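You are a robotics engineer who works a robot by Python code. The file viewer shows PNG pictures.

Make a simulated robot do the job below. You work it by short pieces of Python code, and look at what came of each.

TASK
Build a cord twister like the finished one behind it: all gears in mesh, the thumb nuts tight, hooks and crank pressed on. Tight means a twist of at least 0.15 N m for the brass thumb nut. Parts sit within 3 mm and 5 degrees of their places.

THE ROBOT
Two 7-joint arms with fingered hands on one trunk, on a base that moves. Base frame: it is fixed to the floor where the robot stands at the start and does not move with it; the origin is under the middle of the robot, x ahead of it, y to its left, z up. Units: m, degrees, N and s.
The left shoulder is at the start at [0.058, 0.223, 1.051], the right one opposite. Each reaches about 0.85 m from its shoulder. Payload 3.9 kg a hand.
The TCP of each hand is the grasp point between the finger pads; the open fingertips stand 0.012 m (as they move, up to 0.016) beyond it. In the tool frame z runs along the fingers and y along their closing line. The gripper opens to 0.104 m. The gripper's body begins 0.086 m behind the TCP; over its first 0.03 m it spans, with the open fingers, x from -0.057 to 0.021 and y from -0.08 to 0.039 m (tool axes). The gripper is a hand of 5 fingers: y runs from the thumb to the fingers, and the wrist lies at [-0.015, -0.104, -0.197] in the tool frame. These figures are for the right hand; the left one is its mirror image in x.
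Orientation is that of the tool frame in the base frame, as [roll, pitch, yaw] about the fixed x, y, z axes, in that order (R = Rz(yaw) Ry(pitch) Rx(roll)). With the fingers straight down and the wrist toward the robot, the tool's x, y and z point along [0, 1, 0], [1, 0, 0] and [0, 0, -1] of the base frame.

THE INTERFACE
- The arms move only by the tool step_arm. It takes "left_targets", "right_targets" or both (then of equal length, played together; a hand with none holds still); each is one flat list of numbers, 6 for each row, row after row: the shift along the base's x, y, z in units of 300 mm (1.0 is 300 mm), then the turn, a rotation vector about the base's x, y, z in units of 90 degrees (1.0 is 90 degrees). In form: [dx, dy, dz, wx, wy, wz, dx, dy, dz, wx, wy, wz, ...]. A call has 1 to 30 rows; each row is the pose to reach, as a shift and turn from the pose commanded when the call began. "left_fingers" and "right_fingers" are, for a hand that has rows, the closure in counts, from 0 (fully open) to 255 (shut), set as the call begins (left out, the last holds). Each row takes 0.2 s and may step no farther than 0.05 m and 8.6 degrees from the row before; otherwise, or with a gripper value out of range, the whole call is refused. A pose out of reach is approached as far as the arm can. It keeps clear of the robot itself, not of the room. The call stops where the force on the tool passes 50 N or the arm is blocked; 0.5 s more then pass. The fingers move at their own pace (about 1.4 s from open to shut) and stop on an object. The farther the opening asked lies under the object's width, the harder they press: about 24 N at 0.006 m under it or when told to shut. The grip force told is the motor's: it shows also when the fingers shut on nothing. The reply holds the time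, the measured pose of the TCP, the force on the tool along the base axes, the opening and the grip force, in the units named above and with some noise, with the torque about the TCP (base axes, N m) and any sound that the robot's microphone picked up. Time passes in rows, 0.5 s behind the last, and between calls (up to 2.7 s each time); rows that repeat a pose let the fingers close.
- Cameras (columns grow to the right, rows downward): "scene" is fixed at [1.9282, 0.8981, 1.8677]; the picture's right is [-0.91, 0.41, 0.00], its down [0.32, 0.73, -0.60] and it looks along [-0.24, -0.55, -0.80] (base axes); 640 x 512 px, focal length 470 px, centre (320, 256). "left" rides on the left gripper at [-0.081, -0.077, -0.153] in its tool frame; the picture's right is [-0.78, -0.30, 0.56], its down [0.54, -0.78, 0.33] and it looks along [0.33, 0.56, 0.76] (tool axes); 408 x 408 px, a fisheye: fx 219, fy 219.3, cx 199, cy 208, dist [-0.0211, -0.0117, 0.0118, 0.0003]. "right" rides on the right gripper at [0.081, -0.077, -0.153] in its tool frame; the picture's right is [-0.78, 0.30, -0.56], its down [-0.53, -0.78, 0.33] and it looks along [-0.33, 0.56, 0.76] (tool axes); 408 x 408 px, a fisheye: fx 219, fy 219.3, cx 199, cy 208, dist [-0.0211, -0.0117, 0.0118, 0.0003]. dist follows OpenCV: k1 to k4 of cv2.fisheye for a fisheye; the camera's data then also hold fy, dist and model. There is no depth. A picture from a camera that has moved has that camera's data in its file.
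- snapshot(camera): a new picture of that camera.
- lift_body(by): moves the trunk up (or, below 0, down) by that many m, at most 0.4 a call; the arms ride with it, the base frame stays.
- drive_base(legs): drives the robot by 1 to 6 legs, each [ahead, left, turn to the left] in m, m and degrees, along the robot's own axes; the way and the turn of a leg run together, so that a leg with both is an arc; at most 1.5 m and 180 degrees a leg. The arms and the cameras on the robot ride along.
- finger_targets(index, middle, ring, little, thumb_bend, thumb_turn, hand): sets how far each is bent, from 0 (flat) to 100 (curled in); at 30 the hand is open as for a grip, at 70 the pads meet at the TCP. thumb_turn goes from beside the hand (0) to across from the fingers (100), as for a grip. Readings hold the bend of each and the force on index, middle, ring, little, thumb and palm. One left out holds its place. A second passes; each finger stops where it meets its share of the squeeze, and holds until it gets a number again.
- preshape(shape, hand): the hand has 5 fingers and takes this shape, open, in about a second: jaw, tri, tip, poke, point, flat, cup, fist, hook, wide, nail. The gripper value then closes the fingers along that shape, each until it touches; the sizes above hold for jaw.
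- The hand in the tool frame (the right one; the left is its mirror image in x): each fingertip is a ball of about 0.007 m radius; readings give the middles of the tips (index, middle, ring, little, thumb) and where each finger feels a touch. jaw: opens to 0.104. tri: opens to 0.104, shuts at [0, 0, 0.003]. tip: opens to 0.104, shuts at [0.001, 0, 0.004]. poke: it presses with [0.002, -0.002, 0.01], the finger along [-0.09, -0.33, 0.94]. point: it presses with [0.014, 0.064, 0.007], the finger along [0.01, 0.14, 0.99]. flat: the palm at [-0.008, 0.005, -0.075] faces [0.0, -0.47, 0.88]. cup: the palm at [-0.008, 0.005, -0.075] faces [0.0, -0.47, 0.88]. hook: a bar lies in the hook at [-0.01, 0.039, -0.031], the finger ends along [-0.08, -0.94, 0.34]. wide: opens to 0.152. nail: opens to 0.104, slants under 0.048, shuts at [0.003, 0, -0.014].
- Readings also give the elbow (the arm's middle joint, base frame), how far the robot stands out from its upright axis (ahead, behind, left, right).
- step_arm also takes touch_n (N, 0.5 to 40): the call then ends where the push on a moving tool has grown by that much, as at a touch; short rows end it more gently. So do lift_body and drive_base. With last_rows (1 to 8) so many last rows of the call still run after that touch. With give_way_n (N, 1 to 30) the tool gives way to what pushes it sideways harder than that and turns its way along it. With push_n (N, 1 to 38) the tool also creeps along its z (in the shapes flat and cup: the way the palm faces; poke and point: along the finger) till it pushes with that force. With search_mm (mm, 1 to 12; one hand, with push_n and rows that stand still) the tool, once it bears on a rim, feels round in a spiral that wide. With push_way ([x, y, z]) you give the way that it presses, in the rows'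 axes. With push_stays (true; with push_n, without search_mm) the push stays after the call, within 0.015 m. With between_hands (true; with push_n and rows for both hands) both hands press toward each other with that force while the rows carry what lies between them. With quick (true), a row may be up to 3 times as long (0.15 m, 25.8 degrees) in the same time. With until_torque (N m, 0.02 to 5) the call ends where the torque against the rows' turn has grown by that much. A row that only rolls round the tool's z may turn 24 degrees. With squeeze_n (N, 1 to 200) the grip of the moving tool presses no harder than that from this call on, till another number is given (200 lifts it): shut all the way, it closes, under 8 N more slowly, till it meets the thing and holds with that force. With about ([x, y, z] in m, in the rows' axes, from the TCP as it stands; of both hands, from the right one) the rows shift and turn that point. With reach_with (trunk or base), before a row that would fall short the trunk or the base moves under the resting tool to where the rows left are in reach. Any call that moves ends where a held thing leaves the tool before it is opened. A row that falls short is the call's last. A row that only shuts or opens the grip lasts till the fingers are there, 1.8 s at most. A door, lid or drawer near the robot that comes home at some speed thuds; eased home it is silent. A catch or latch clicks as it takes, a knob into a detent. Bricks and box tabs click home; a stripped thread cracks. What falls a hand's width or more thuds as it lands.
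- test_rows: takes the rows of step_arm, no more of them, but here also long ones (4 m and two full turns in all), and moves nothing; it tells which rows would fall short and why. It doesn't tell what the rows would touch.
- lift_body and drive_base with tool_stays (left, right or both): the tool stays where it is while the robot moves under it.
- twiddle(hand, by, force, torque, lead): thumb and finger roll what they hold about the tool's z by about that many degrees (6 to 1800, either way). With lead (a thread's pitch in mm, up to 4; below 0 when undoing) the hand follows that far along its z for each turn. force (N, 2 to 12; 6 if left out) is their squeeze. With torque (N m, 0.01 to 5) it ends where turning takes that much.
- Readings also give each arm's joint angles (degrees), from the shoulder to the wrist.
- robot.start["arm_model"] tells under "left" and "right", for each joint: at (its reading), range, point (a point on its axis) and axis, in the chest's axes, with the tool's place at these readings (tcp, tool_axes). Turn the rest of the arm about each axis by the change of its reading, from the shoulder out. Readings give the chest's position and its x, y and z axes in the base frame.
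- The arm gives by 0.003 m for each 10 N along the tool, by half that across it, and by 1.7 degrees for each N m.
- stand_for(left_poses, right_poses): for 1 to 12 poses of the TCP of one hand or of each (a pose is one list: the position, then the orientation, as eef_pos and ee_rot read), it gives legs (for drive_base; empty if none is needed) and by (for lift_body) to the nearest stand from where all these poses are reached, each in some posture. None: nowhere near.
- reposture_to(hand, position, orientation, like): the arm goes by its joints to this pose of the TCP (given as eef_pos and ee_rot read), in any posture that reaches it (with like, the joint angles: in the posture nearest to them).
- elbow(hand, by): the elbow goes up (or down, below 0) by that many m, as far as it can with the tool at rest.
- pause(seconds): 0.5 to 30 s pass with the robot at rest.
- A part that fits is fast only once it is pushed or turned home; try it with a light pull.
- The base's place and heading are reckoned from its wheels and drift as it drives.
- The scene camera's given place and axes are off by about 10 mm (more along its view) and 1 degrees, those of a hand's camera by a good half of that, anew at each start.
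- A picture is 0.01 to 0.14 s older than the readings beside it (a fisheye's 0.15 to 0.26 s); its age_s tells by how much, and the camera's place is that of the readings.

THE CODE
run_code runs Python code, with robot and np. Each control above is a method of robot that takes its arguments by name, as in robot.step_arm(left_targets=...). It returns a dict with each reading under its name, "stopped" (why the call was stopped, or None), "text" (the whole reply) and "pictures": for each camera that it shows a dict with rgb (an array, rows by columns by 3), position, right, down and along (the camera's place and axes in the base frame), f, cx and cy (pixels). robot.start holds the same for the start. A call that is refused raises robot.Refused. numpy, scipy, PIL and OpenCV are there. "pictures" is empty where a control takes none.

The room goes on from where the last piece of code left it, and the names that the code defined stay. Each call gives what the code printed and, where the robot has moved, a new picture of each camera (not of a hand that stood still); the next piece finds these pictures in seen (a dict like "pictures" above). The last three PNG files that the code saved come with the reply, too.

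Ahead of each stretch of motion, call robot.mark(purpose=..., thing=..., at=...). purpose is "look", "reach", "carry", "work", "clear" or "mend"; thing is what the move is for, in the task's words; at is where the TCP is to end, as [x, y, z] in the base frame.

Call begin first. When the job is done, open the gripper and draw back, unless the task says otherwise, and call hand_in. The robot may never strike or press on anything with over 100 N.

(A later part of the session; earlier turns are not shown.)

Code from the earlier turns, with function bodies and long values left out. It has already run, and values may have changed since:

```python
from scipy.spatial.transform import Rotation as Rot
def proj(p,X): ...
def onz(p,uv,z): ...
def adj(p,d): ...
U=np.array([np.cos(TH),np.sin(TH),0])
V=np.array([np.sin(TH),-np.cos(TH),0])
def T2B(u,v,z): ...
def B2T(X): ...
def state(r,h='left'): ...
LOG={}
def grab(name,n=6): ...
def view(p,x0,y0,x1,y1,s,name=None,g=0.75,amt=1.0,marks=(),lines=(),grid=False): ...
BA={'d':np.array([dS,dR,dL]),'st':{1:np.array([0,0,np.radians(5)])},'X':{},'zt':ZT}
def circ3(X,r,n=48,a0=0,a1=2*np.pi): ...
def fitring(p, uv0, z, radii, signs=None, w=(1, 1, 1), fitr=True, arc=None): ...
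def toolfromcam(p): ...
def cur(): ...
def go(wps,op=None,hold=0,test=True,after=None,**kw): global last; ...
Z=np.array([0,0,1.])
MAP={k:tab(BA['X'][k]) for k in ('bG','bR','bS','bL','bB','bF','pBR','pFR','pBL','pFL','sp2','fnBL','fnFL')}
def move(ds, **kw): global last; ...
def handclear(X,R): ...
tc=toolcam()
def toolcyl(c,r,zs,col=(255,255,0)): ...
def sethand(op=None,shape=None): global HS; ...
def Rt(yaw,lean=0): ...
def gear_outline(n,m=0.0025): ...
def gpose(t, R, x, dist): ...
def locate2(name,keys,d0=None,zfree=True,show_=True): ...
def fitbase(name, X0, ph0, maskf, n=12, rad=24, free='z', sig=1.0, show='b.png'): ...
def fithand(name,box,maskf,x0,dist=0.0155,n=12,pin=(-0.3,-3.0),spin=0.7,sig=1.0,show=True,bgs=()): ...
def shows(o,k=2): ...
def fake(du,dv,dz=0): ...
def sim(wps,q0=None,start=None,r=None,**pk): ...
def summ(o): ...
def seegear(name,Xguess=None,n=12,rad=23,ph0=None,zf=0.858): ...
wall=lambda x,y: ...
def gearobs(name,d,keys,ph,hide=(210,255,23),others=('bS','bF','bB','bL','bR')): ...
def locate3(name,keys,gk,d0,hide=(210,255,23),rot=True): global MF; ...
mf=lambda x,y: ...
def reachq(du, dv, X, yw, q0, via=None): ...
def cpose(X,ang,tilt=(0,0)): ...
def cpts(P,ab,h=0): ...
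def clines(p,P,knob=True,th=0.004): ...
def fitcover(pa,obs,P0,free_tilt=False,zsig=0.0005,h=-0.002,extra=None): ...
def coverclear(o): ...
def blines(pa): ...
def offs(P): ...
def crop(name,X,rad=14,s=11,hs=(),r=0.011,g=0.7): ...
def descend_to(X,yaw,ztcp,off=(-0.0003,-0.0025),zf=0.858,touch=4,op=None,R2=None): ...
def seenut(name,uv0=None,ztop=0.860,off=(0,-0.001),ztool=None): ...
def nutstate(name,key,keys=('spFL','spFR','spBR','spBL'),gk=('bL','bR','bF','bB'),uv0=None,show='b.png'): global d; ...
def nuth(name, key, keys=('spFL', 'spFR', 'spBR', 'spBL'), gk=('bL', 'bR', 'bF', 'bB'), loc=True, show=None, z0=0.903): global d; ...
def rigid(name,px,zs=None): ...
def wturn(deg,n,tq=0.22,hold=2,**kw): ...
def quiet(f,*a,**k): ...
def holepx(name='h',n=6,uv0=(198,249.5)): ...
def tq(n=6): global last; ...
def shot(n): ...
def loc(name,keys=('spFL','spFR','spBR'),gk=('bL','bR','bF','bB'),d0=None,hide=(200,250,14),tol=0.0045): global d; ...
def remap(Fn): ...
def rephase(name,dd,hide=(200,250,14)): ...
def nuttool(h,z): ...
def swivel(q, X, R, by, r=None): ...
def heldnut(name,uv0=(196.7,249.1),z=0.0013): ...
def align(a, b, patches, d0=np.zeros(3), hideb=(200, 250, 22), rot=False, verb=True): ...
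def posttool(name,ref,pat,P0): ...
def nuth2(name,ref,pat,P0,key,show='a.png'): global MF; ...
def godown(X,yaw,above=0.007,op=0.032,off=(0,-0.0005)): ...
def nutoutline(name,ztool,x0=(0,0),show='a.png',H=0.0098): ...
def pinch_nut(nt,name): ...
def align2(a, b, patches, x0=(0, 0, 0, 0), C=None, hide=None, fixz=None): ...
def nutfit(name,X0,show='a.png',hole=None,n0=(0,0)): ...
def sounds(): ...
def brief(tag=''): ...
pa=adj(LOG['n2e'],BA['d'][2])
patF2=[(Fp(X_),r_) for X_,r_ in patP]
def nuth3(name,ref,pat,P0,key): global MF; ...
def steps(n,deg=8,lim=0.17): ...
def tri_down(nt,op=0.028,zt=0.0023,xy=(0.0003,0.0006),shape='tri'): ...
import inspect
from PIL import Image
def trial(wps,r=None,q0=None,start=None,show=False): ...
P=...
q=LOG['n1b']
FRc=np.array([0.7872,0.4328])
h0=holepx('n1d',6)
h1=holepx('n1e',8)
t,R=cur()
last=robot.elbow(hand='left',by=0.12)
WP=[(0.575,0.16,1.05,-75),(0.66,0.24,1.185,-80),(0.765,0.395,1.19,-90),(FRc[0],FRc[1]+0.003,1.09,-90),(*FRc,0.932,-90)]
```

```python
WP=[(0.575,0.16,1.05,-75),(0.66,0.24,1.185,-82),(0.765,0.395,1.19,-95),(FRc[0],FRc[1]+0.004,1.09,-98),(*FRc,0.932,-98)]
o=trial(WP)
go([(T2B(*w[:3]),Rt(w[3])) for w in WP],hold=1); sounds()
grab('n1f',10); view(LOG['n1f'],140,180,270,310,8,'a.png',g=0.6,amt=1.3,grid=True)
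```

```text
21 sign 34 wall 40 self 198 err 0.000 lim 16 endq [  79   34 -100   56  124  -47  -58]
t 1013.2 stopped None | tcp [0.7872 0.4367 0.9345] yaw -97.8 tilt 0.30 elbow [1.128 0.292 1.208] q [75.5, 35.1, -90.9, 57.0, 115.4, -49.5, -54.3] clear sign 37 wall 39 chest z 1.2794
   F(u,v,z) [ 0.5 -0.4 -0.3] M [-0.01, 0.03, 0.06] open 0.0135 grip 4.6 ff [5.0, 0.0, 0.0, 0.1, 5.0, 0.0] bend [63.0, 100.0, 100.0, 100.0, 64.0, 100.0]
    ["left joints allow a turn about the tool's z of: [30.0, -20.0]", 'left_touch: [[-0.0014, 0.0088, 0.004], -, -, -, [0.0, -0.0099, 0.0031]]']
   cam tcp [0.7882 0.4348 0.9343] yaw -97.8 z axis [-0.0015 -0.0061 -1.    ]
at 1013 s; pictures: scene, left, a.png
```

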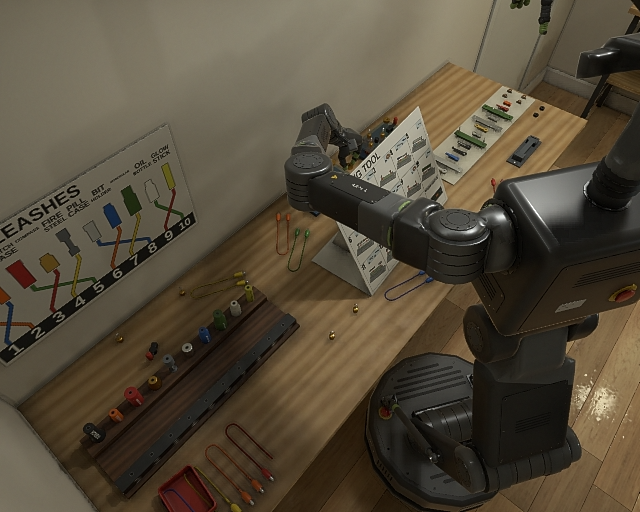

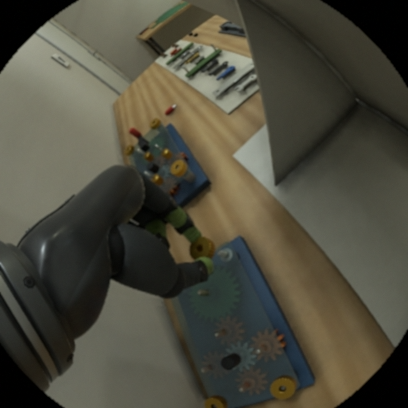

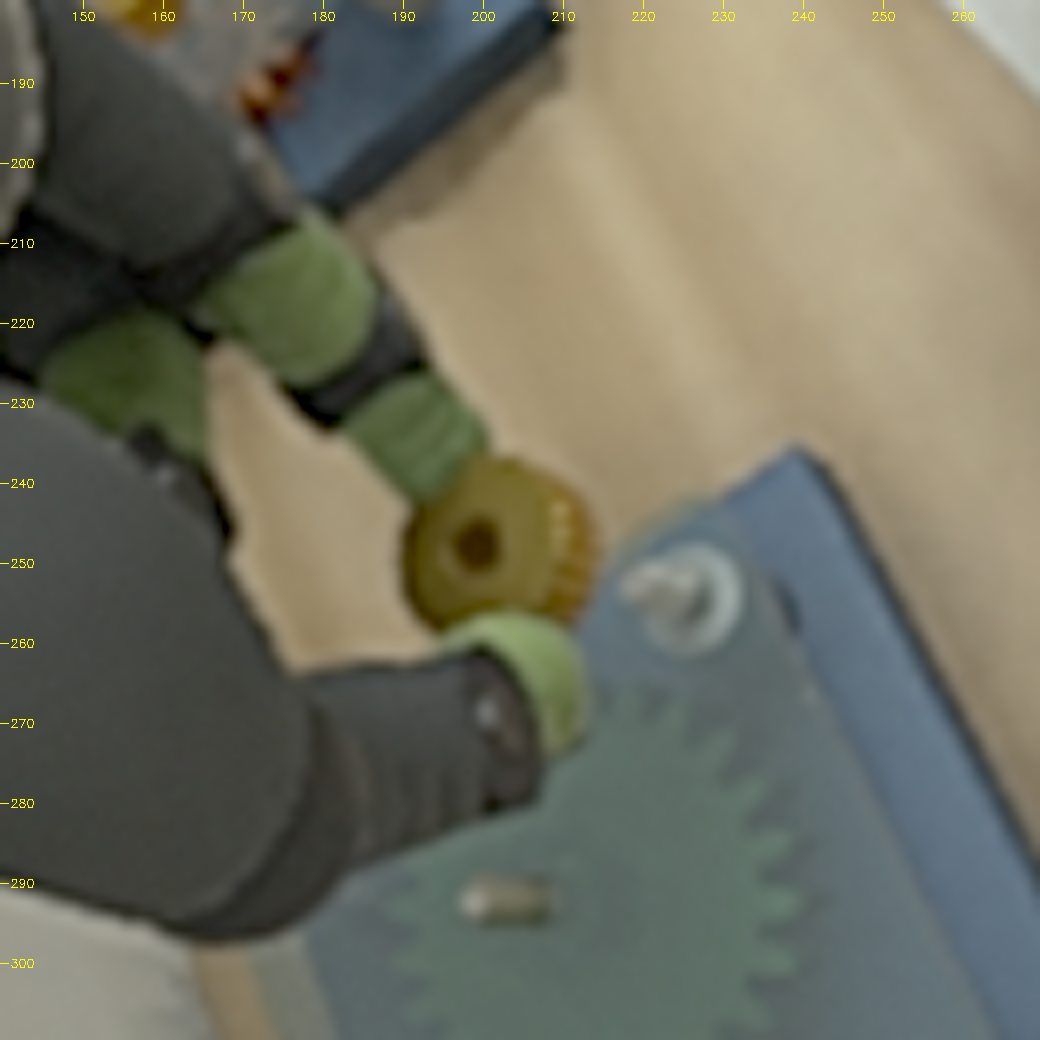

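```python
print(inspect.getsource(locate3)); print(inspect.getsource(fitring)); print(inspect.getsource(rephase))
ok=loc('n1f',keys=('spFR',),gk=('bG','bR','bF','bL','bB'))
q=LOG['n1f']; pa=adj(q,BA['d'][2]); t,R=toolfromcam(q); P=MF(MAP['pFR']); print(B2T(P),np.round(R.T@(P-t)*1e3,1),proj(pa,P))
Xh=heldnut('n1g',uv0=(199,248),z=0.0015)
view(q,180,225,300,405,6,'a.png',g=0.6,amt=1.3,grid=True,marks=[proj(pa,P),proj(pa,MF([*MAP['bG'][:2],0.9015]))],lines=[proj(pa,circ3(MF(MAP['spFR']),0.0072))])
```

```text
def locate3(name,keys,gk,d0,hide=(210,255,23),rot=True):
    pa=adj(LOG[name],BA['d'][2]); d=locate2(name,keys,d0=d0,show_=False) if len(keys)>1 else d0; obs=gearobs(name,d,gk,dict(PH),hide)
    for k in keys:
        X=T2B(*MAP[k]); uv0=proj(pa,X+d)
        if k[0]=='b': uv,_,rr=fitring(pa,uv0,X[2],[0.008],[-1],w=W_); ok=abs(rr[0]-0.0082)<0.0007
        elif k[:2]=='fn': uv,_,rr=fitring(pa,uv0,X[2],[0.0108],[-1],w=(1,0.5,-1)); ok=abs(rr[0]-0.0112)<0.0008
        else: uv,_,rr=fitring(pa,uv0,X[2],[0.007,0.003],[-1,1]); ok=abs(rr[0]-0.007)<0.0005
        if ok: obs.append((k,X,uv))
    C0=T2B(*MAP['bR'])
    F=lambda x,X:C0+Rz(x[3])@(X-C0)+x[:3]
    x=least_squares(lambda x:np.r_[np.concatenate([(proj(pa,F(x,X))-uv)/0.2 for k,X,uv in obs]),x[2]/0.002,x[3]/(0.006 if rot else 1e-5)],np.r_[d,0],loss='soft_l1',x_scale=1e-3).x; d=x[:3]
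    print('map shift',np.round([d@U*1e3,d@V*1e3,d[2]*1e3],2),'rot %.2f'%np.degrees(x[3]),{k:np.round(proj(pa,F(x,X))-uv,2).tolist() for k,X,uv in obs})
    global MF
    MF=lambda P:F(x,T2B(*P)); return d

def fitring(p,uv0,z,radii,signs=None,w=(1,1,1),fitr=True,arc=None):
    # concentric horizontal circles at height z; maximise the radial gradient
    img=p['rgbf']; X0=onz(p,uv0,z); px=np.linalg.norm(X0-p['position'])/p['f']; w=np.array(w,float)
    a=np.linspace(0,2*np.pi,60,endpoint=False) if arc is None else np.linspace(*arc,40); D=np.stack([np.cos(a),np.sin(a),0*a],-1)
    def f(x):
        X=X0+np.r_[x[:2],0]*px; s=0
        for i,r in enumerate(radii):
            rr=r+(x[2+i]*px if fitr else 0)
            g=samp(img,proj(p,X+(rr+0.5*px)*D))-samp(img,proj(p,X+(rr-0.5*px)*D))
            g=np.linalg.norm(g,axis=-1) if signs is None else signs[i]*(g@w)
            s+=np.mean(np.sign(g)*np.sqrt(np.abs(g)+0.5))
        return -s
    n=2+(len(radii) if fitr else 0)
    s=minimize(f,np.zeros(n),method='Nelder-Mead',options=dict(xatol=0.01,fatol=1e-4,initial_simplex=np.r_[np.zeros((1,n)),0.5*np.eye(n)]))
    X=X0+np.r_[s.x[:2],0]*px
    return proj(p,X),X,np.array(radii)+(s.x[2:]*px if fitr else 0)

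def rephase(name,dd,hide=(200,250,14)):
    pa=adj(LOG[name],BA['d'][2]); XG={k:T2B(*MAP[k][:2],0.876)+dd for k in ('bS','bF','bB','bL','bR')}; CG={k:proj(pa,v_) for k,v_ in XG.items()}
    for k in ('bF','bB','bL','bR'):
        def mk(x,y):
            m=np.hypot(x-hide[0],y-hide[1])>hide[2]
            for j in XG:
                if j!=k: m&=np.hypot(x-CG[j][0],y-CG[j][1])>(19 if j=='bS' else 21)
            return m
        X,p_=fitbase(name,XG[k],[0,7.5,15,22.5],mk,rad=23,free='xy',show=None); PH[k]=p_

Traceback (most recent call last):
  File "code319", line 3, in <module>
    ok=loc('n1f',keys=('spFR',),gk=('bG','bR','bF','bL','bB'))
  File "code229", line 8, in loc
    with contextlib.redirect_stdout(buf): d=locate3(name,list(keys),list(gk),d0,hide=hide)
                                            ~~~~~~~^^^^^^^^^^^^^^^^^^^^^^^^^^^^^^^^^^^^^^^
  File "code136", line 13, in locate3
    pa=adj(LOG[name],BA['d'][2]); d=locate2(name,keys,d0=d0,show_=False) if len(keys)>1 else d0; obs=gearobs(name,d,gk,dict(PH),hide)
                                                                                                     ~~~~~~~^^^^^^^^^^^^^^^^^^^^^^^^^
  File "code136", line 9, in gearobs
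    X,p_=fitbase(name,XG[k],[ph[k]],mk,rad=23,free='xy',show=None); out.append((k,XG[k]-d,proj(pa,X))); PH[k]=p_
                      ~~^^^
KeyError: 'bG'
at 1013 s; pictures: none, as the robot has not moved
```

```python
q=LOG['n1f']; pa=adj(q,BA['d'][2]); t,R=toolfromcam(q)
uv,Xs,rr=fitring(pa,np.array([226.0,254.3]),0.884,[0.007,0.003],[-1,1]); print(uv,B2T(Xs),rr)
d0=(Xs-T2B(*MAP['spFR']))*[1,1,0]; print(d0@U,d0@V)
ok=loc('n1f',keys=('spFR',),gk=('bR','bF','bL','bB'),d0=d0)
P=MF(MAP['pFR']); print(B2T(P),np.round(R.T@(P-t)*1e3,1),proj(pa,P))
Xh=heldnut('n1g',uv0=(199,248),z=0.0015)
view(q,180,225,300,405,6,'a.png',g=0.6,amt=1.3,grid=True,marks=[proj(pa,P),proj(pa,MF([*MAP['bG'][:2],0.9015]))]+[proj(pa,MF([*MAP[k][:2],0.9015])) for k in ('bR','bF','bL','bB','pFL')],lines=[proj(pa,circ3(MF(MAP['spFR']),0.0072))])
```

```text
[226.6122 254.9352] [0.7877 0.4302 0.884 ] [0.0069 0.0023]
-0.008631281254480008 0.0016790965457046509
map shift [-9.48  2.6  -0.51] rot -0.49 {'bR': [0.28, 0.12], 'bF': [-0.15, 0.15], 'bL': [0.03, 0.02], 'bB': [0.12, -0.21], 'spFR': [-0.24, -0.12]}
[0.7872 0.4306 0.897 ] [-4.   1.4 37.4] [220.1187 252.5556]
nut hole [199.42 247.72] [-2.9 -0.4  1.5]
at 1013 s; pictures: a.png
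```

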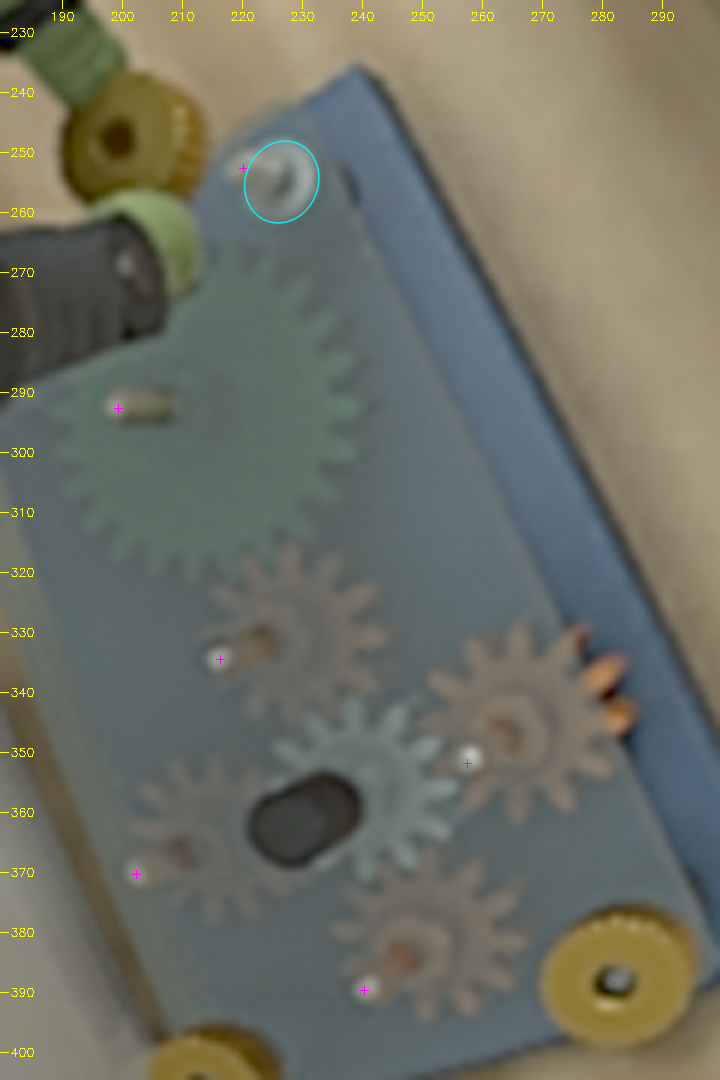

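```python
ims=[]
for nm,c in (('n1cp',(-1.5,-0.6)),('n1g',(-2.7,-0.4))):
    q_=LOG[nm]; c=np.array(c)*1e-3
    a=view(q_,182,228,222,268,14,None,g=0.55,amt=1.5,grid=True); b=view(q_,182,228,222,268,14,None,g=0.55,amt=1.5,lines=toolcyl(c,0.0104,(0.002,0.0103))+toolcyl(c,0.0025,(0.0015,)))
    ims.append(np.hstack([a,b]))
Image.fromarray(np.vstack(ims)).save('a.png')
print(nutoutline('n1g',0.0015,(-2.5,-0.5),show=None))
```

```text
outline [-2.5 -0.   1.5] score 0.18 hole px [198.9 247.5]
[-0.0025 -0.      0.0015]
at 1013 s; pictures: a.png
```

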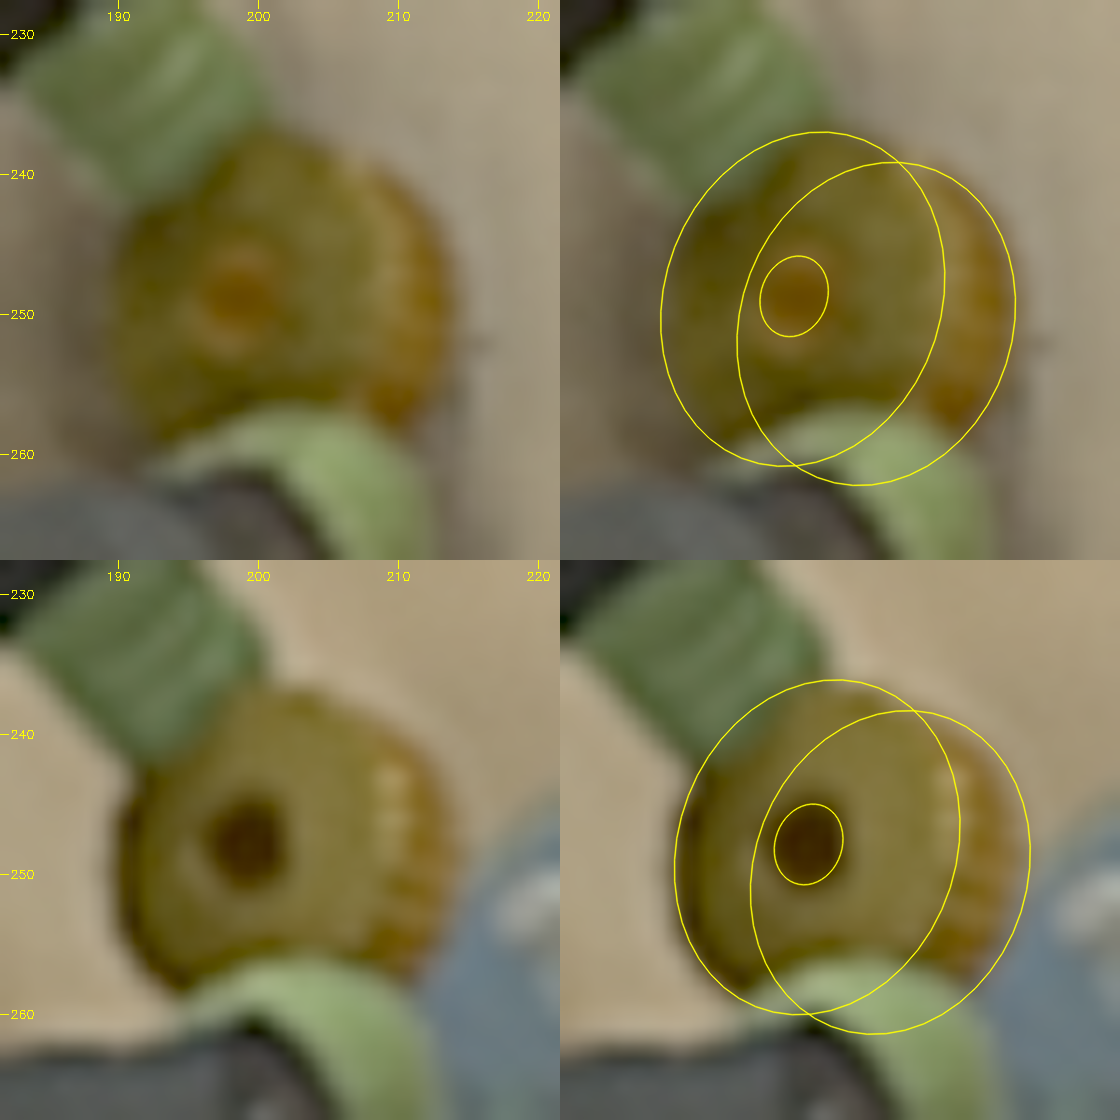

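```python
PFR=P.copy(); patR=[(MF([*MAP[k][:2],0.876]),0.018) for k in ('bR','bF','bL')]+[(MF([*MAP['bG'][:2],0.876])+U*0.012-V*0.012,0.018)]
print(len(patF2),[ (B2T(a),b) for a,b in patF2])
s_=R@np.array([-0.0018,0.0018,0.0219]); lat=s_*[1,1,0]
quiet(move,[lat*a+Z*s_[2]*b for a,b in ((0.4,0.2),(0.85,0.55),(1,0.85),(1,1),(1,1))]); brief('above'); state(last)
grab('n1h',10); pt=posttool('n1h','n1f',patR,PFR); Xh=heldnut('n1i',uv0=(199,248),z=0.0015)
q=LOG['n1h']; view(q,180,225,250,295,14,'a.png',g=0.6,amt=1.3,grid=True,marks=[proj(tc,pt)],lines=[proj(tc,circ3(pt+np.array([0,0,0.0135]),0.0072))])
```

```text
5 [(array([0.9472, 0.4245, 0.8651]), 0.012), (array([0.787 , 0.4325, 0.8841]), 0.009), (array([0.8132, 0.4507, 0.8761]), 0.014), (array([0.7793, 0.4188, 0.8651]), 0.012), (array([0.8813, 0.4266, 0.8661]), 0.01)]
above t 1014.3 None tcp [0.7857 0.432  0.9124] yaw -97.8 M [0.0, 0.01, 0.0] Ftool [ 1.  -0.6  1.4]  ff [5.0, 0.0, 4.9] idx [ 0.3 14.3  4.7] mid [  7.8  -3.3 -57.4] th [ -0.9 -16.2   3.3]  [[-0.0012, 0.0095, 0.0042], -, -, -, [-0.0002, -0.0101, 0.0027]]
t 1014.3 stopped None | tcp [0.7857 0.432  0.9124] yaw -97.8 tilt 0.30 elbow [1.123 0.287 1.2  ] q [74.0, 33.8, -92.6, 55.2, 117.3, -47.3, -56.5] clear sign 25 wall 44 chest z 1.2794
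   F(u,v,z) [ 0.5  1.  -1.4] M [0.0, 0.01, 0.0] open 0.0135 grip 5.2 ff [5.0, 0.0, 0.0, 0.0, 4.9, 0.1] bend [63.0, 100.0, 100.0, 100.0, 64.0, 100.0]
    ["left joints allow a turn about the tool's z of: [20.0, -20.0]", 'left_touch: [[-0.0012, 0.0095, 0.0042], -, -, -, [-0.0002, -0.0101, 0.0027]]']
align [-0.19 -0.72 -0.78] [0.91 0.9  0.91 0.92]
post top in tool [-1.2 -1.2 15.6]
nut hole [199.37 247.81] [-2.8 -0.5  1.5]
at 1014 s; pictures: scene, left, a.png
```

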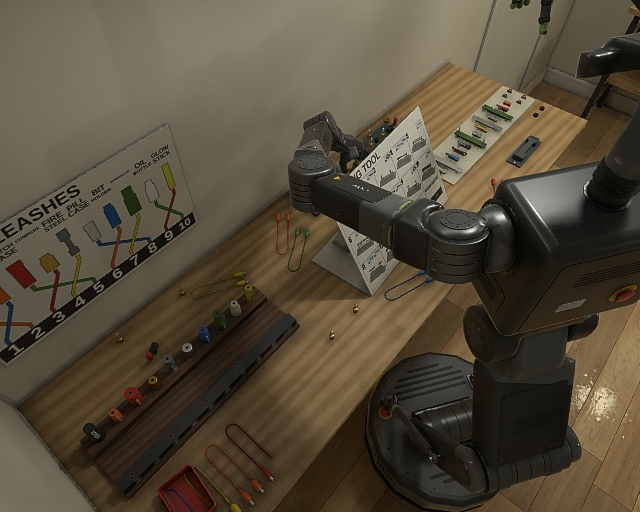

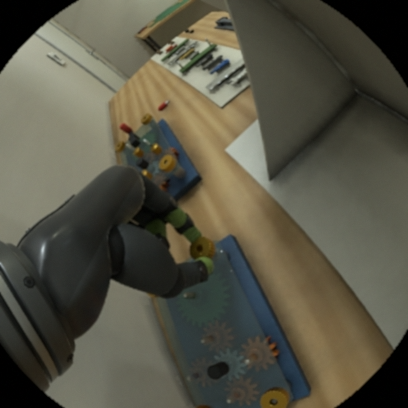

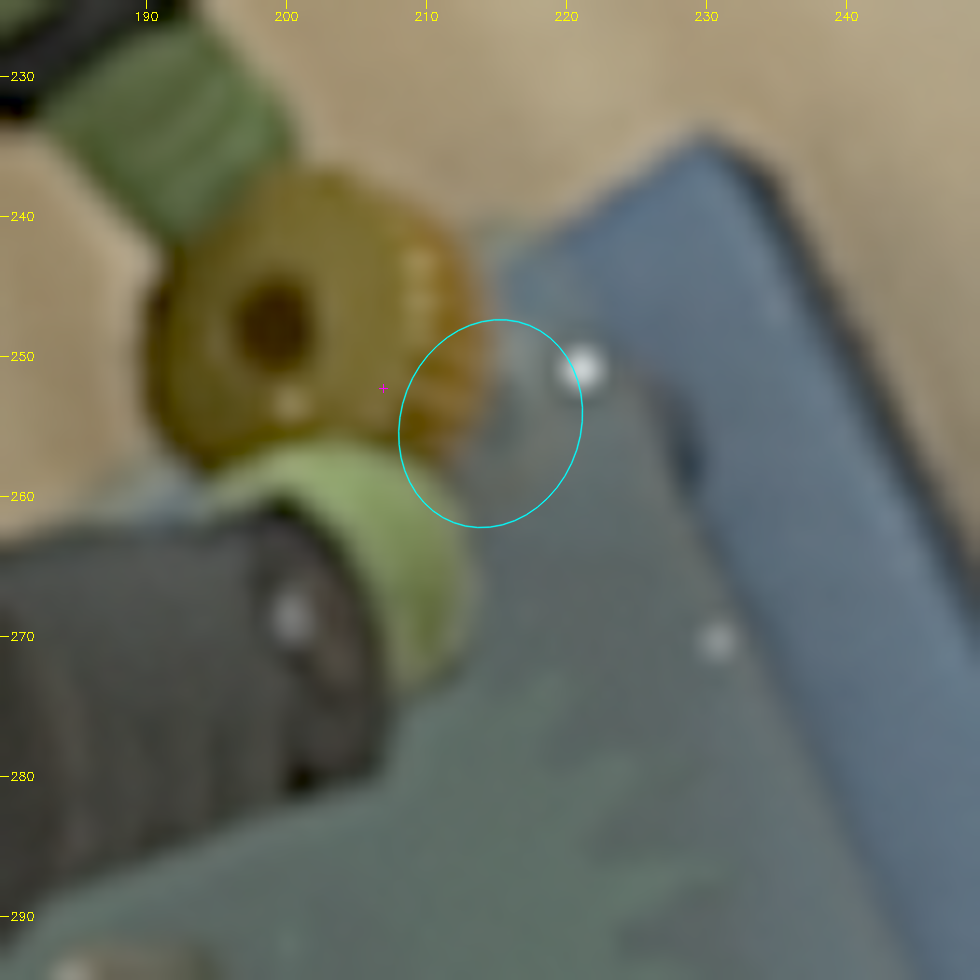

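```python
pa=adj(LOG['n1f'],BA['d'][2])
c1=onz(pa,np.array([239.,237.]),0.865); c2=onz(pa,np.array([225.,280.]),0.876); c3=onz(pa,np.array([236.,300.]),0.876)
patR2=[(c1,0.008),(c2,0.010),(c3,0.012)]
pt2=posttool('n1h','n1f',patR2,PFR)
pt3=posttool('n1h','n1f',patR2+patR,PFR)
for p_ in (pt,pt2,pt3): print(np.round(nuttool(proj(tc,p_),0.0152)*1e3,1))
```

```text
align [-0.72 -0.23 -6.12] [0.97 0.47 0.87]
post top in tool [-0.7 -0.7 20.9]
align [-0.09 -0.76 -1.36] [0.99 0.18 0.93 0.89 0.89 0.91 0.93]
post top in tool [-1.3 -1.3 16.1]
[-1.4 -1.3 15.2]
[-3.4 -3.3 15.2]
[-1.7 -1.7 15.2]
at 1014 s; pictures: none, as the robot has not moved
```

```python
t,R=cur(); lat=R@np.array([0.0008,-0.001,0]); lat[2]=0; z0=last['left_eef_pos'][2]
quiet(move,[lat*0.7-Z*0.0008,lat-Z*0.002]+[lat-Z*0.003]*7,push_n=2.5); brief('push'); print('sunk',(z0-last['left_eef_pos'][2])*1e3)
grab('n1j',10); pt=posttool('n1j','n1f',patR,PFR); Xh=heldnut('n1k',uv0=(199,248),z=0.0015)
q=LOG['n1j']; view(q,180,225,250,295,14,'a.png',g=0.6,amt=1.3,grid=True,marks=[proj(tc,pt)],lines=[proj(tc,circ3(pt+np.array([0,0,0.0135]),0.0072))])
```

```text
push t 1016.3 None tcp [0.7867 0.4333 0.9065] yaw -97.8 M [-0.02, -0.02, 0.04] Ftool [-0.7 -0.9 -1.7] [-0.4 -0.6 -2.2] ff [5.3, 0.0, 5.8] idx [ 0.3 14.3  4.7] mid [  7.8  -3.3 -57.4] th [  0.1 -16.4   2.6]  [[-0.0008, 0.0084, 0.0037], -, -, -, [-0.0004, -0.0112, 0.0028]]
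sunk 5.900000000000016
align [-0.02 -0.98  0.16] [0.85 0.89 0.84 0.9 ]
post top in tool [-1.9 -0.3  8.4]
nut hole [198.27 248.06] [-1.7 -0.1  1.5]
at 1016 s; pictures: scene, left, a.png
```

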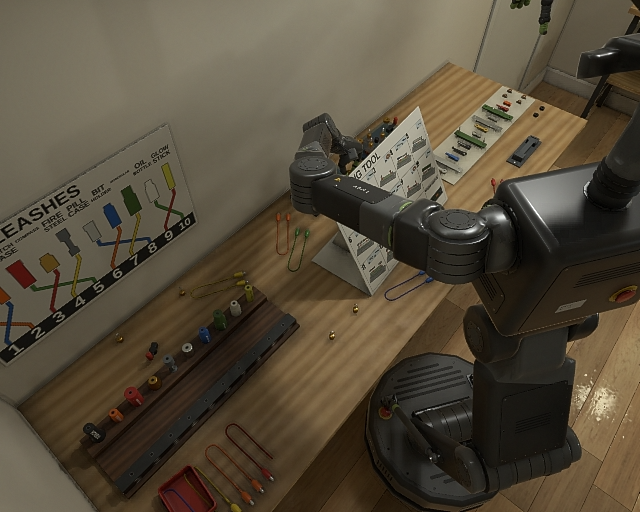

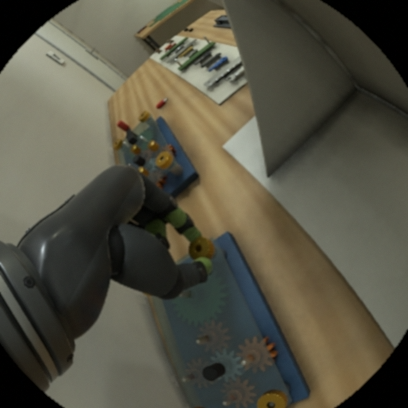

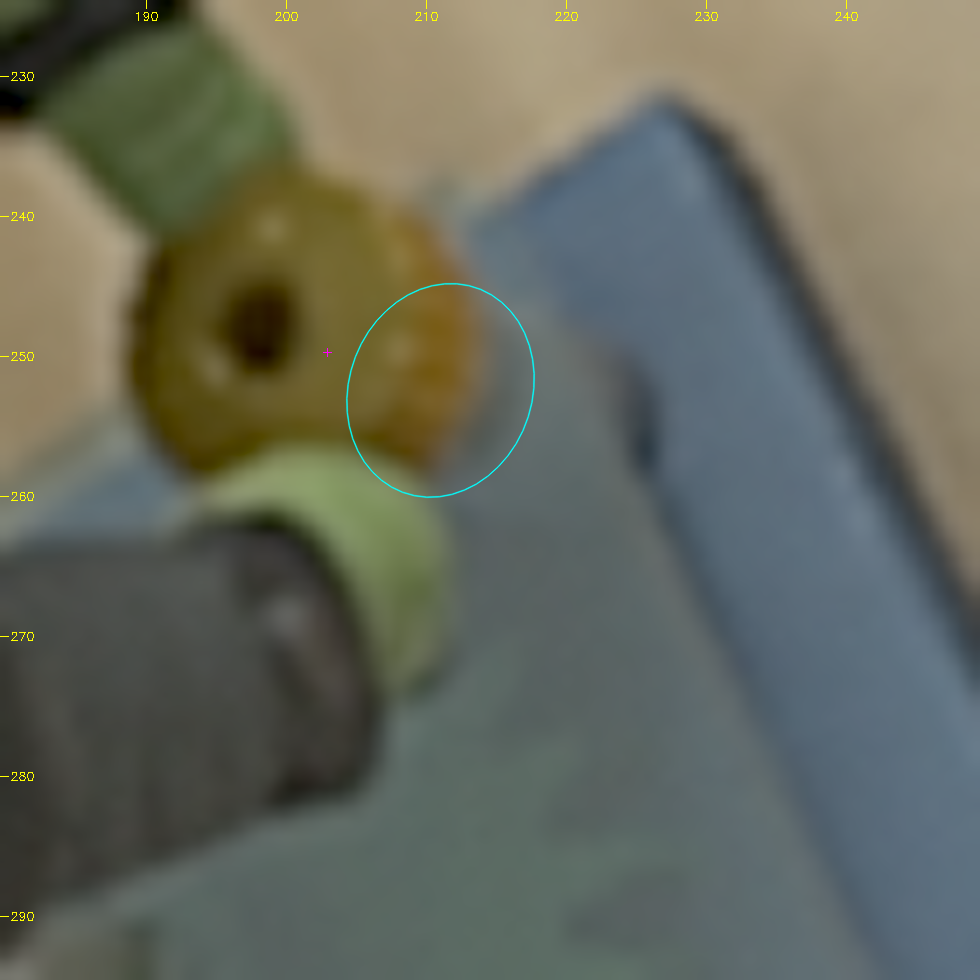

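```python
t,R=cur(); robot.mark(purpose='work',thing='brass thumb nut',at=[float(x) for x in t-Z*0.003])
last=robot.twiddle(hand='left',by=1040,force=6,lead=0.8); brief('tw'); state(last)
grab('n1l',8); zt,nt=nuth3('n1l','n1f',patR,PFR,'FR')
t,R=toolfromcam(LOG['n1l']); print(B2T(t),B2T(t+R@nt)); h=holepx('n1m',6); print(h, np.round(nuttool(h,nt[2])*1e3,1))
view(LOG['n1l'],170,215,250,295,12,'a.png',g=0.6,amt=1.3,grid=True)
```

```text
tw t 1075.6 None tcp [0.7862 0.4319 0.9035] yaw -97.9 M [0.02, 0.0, 0.0] Ftool [ 0.7 -1.2  0.3]  ff [0.0, 0.0, 0.0] idx [ 0. 18.  4.] mid [  8.8  -2.8 -49.5] th [  1.  -21.3   2.5] 
   !! ['fingers rolled: 1039.0', 'strokes: 30']
t 1075.6 stopped None | tcp [0.7862 0.4319 0.9035] yaw -97.9 tilt 0.30 elbow [1.122 0.288 1.195] q [72.9, 33.2, -91.9, 53.6, 117.5, -47.2, -57.9] clear sign 20 wall 44 chest z 1.2793
   F(u,v,z) [ 1.1  0.8 -0.3] M [0.02, 0.0, 0.0] open 0.023 grip 0.0 ff [0.0, 0.0, 0.0, 0.0, 0.0, 0.0] bend [61.0, 95.0, 96.0, 97.0, 60.0, 100.0]
    ['fingers rolled: 1039.0', 'strokes: 30']
n1l nut top z 0.9015 lateral -0.7 tool [-2.   0.4  2. ] score 0.213
[0.7869 0.4321 0.9024] [0.7867 0.4301 0.9004]
[199.3753 248.6703] [-2.3 -0.9  2. ]
at 1076 s; pictures: scene, left, a.png
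```

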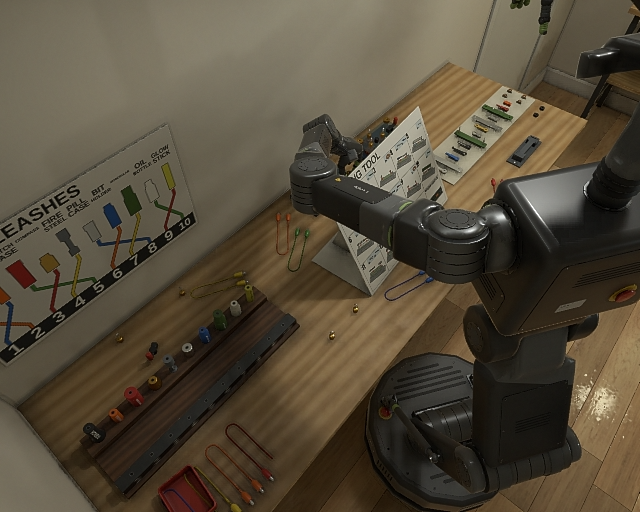

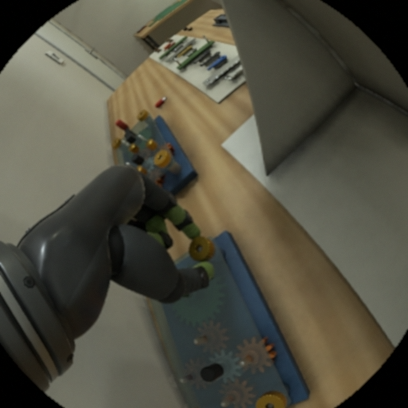

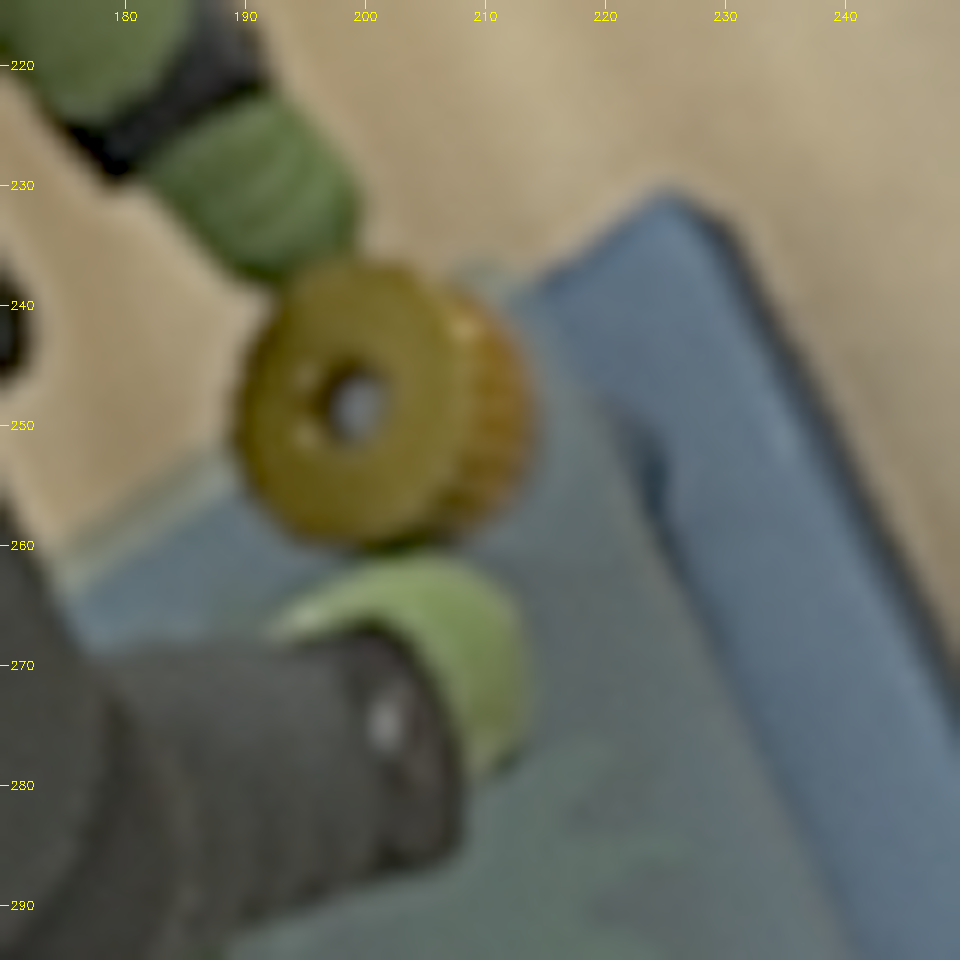

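```python
t,R=cur(); NUT=t+R@np.array([-0.0020,0.0,0.002]); R2=Rt(-79); tg=NUT-R2@np.array([0,-0.0006,0.0030])
sethand(0.026,'tip'); print(summ(sim([(tg,R2)])))
dl=tg-t; w=Rot.from_matrix(R2@R.T).as_rotvec()*180/np.pi; print(np.round(dl*1e3,1),w)
quiet(move,[np.r_[dl*a,w*c] for a,c in ((0.4,0.05),(0.9,0.3),(1,0.62),(1,0.9),(1,1),(1,1))],op=0.028); brief('centre')
grab('n1n',8); zt,nt=nuth3('n1n','n1f',patR,PFR,'FR'); h=holepx('n1o',6); print(h, np.round(nuttool(h,nt[2])*1e3,1))
view(LOG['n1n'],170,215,250,295,12,'a.png',g=0.6,amt=1.3,grid=True); state(last)
```

```text
sign 21 wall 50 self 265 err 0.000 lim 43 endq [  78   37 -104   66  104  -32  -23]
[-0.9  1.6  1. ] [ 0.0294 -0.2495 18.8638]
centre t 1077.2 None tcp [0.7862 0.4323 0.9044] yaw -79.3 M [0.0, 0.01, 0.01] Ftool [-0.2 -0.4 -0.3]  ff [0.0, 0.0, 0.0] idx [-0.7 21.2  3. ] mid [  9.5  -3.4 -46.4] th [ -0.3 -22.3   2.8] 
n1n nut top z 0.9016 lateral -1.2 tool [ 0.4 -0.9  4.1] score 0.211
[199.3931 250.8774] [-0.5 -1.7  4.1]
t 1077.2 stopped None | tcp [0.7862 0.4323 0.9044] yaw -79.3 tilt 0.10 elbow [1.139 0.294 1.219] q [77.6, 37.1, -102.2, 66.2, 103.5, -32.7, -23.2] clear sign 26 wall 63 chest z 1.2793
   F(u,v,z) [ 0.3 -0.3  0.3] M [0.0, 0.01, 0.01] open 0.0274 grip 0.1 ff [0.0, 0.0, 0.0, 0.2, 0.0, 0.0] bend [59.0, 93.0, 95.0, 96.0, 60.0, 100.0]
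    ["left joints allow a turn about the tool's z of: [40.0, 0.0]"]
at 1077 s; pictures: scene, left, a.png
```

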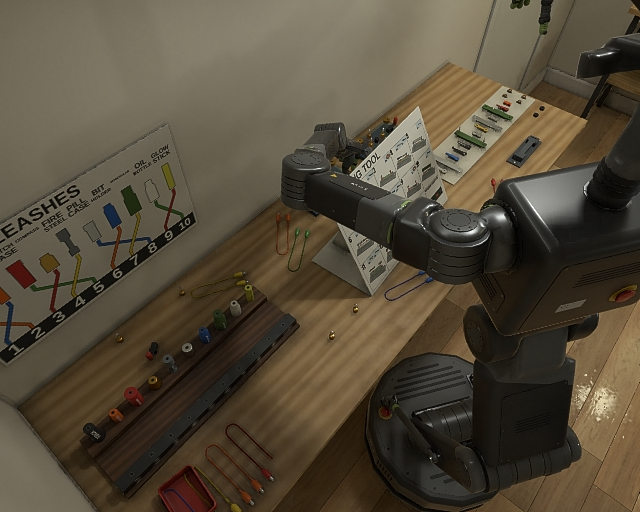

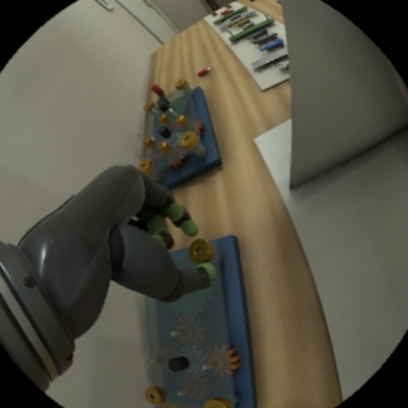

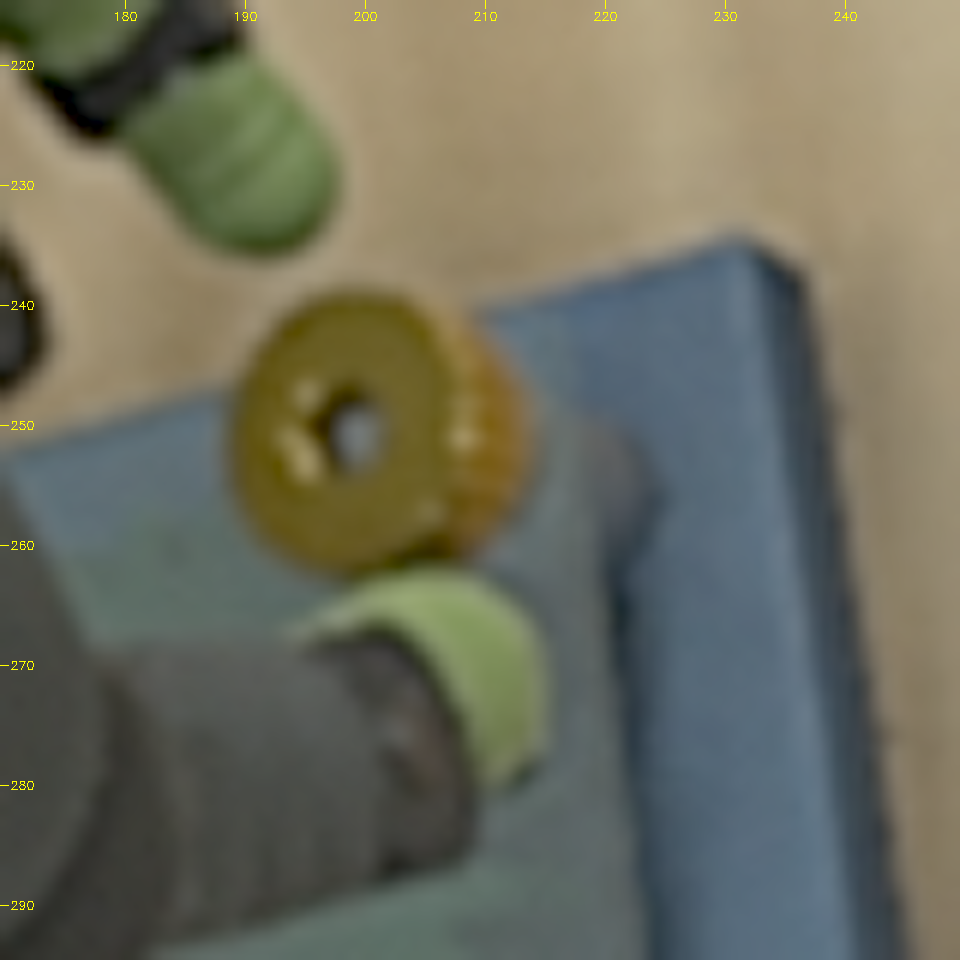

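```python
last=robot.twiddle(hand='left',by=640,force=6,lead=0.8); brief('tw'); state(last)
grab('n1p',8); zt,nt=nuth3('n1p','n1f',patR,PFR,'FR')
t,R=toolfromcam(LOG['n1p']); print(B2T(t),B2T(t+R@nt)); h=holepx('n1q',6); print(h, np.round(nuttool(h,nt[2])*1e3,1))
view(LOG['n1p'],170,215,250,295,12,'a.png',g=0.6,amt=1.3,grid=True)
```

```text
tw t 1119.1 it turns too hard, or the strokes slip, at about 0.07 N m tcp [0.7867 0.4315 0.904 ] yaw -79.4 M [0.0, 0.02, 0.02] Ftool [0.2 0.  0.1] [ 0.1 -0.5 -0.1] ff [0.0, 0.0, 0.0] idx [-1.1 19.3  3.6] mid [  8.4  -3.6 -49.2] th [  1.1 -21.4   3.3] 
   !! ['fingers rolled: 633.0', 'strokes: 20']
t 1119.1 stopped it turns too hard, or the strokes slip, at about 0.07 N m | tcp [0.7867 0.4315 0.904 ] yaw -79.4 tilt 0.20 elbow [1.14  0.294 1.218] q [77.5, 37.1, -102.1, 66.2, 103.4, -32.7, -23.3] clear sign 26 wall 64 chest z 1.2793
   F(u,v,z) [ 0.   0.2 -0.1] M [0.0, 0.02, 0.02] open 0.0289 grip 0.0 ff [0.0, 0.0, 0.0, 0.0, 0.0, 0.0] bend [60.0, 94.0, 96.0, 97.0, 59.0, 100.0]
    ['fingers rolled: 633.0', 'strokes: 20', 'stopped: it turns too hard, or the strokes slip, at about 0.07 N m', 'left_mean force: [0.52, 0.14, 0.13]']
n1p nut top z 0.9005 lateral -1.8 tool [0.7 0.4 3.9] score 0.219
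[0.7869 0.4314 0.903 ] [0.7866 0.4321 0.899 ]
[198.5563 249.6191] [-0.2 -0.3  3.9]
at 1119 s; pictures: scene, a.png
```

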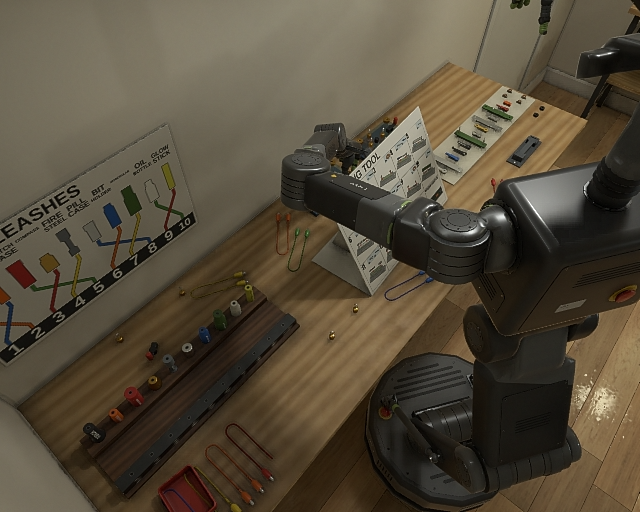

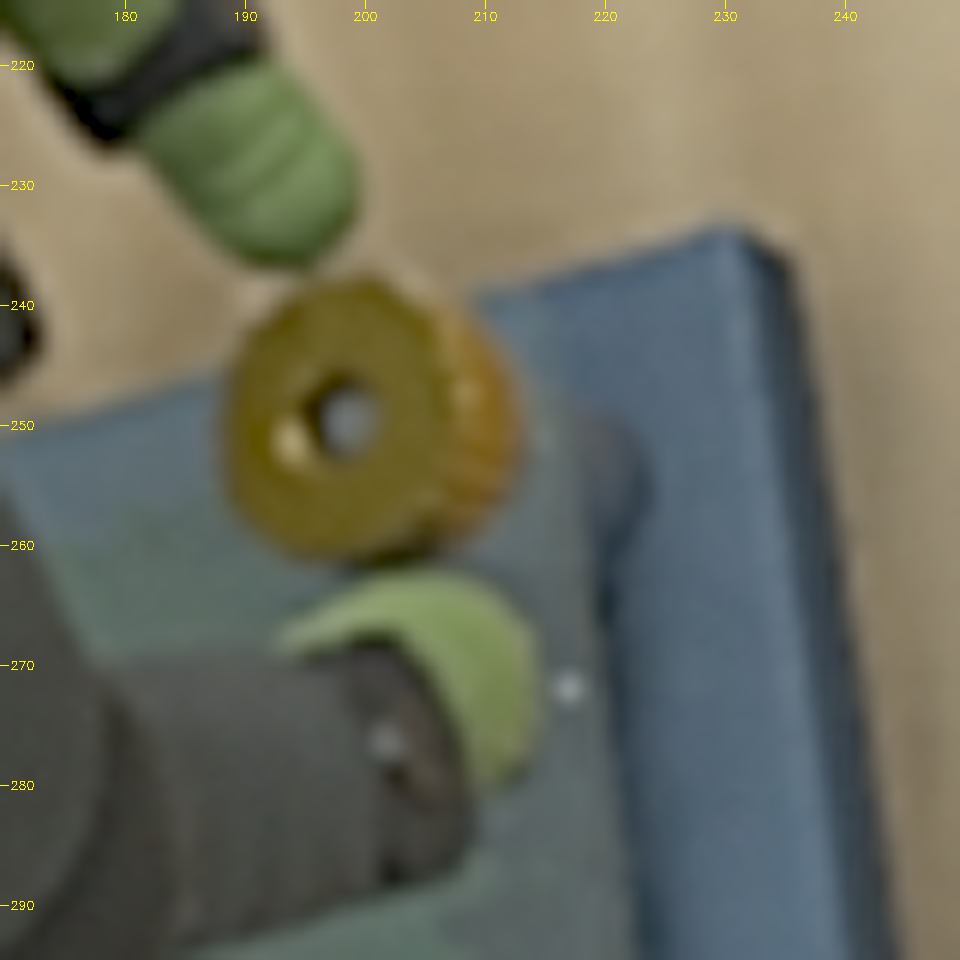

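```python
t,R=cur(); sethand(0.02,'tri')
for by in (0,0.015,0.03,0.045):
    b=swivel(last['left_joint angles'],t,R,by) if by else [np.array(last['left_joint angles'])]*2
    print(by,np.round(b[0]),[summ(sim([(t,Rt(y_))],q0=b[0])) for y_ in (-112,-120)])
robot.mark(purpose='reach',thing='brass thumb nut',at=[float(x) for x in t])
quiet(move,[Z*z for z in (0.004,0.012,0.018,0.019)]); 
last=robot.preshape(shape='tri',hand='left'); sethand(0.104,'tri'); brief('tri')
grab('n1r',8); zt,nt=nuth3('n1r','n1f',patR,PFR,'FR')
view(LOG['n1r'],175,215,255,295,12,'a.png',g=0.6,amt=1.3,grid=True,marks=[proj(tc,nt)])
```

```text
0 [  78.   37. -102.   66.  103.  -33.  -23.] ['sign 8 wall 21 self 248 err 0.000 lim 38 endq [ 72  27 -87  40 121 -61 -78]', 'sign 7 wall 9 self 237 err 0.000 lim 27 endq [ 72  21 -86  29 123 -69 -89]']
0.015 [  81.   36. -110.   65.  111.  -30.  -26.] ['sign 15 wall 21 self 249 err 0.000 lim 38 endq [ 73  27 -92  40 126 -60 -79]', 'sign 11 wall 9 self 238 err 0.000 lim 27 endq [ 73  21 -91  29 127 -68 -90]']
0.03 [  85.   35. -117.   65.  119.  -26.  -29.] ['sign 22 wall 21 self 251 err 0.000 lim 33 endq [ 75  27 -98  40 131 -58 -80]', 'sign 16 wall 9 self 239 err 0.000 lim 27 endq [ 75  21 -96  29 133 -67 -91]']
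0.045 [  88.   33. -125.   65.  129.  -23.  -34.] ['sign 29 wall 21 self 252 err 0.000 lim 26 endq [  77   26 -104   40  138  -57  -82]', 'sign 21 wall 9 self 240 err 0.000 lim 25 endq [  76   21 -102   29  139  -66  -92]']
tri t 1121.2 None tcp [0.7856 0.4314 0.9228] yaw -79.4 M [0.01, 0.02, 0.01] Ftool [ 0.2 -0.5 -0.5]  ff [0.0, 0.1, 0.1] idx [-8.2 57.   3.3] mid [ 9.6 55.9  4.7] th [  0.2 -58.1   2.2] 
n1r nut top z 0.9008 lateral -1.6 tool [ 0.6 -0.5 20.8] score 0.179
at 1122 s; pictures: scene, left, a.png
```

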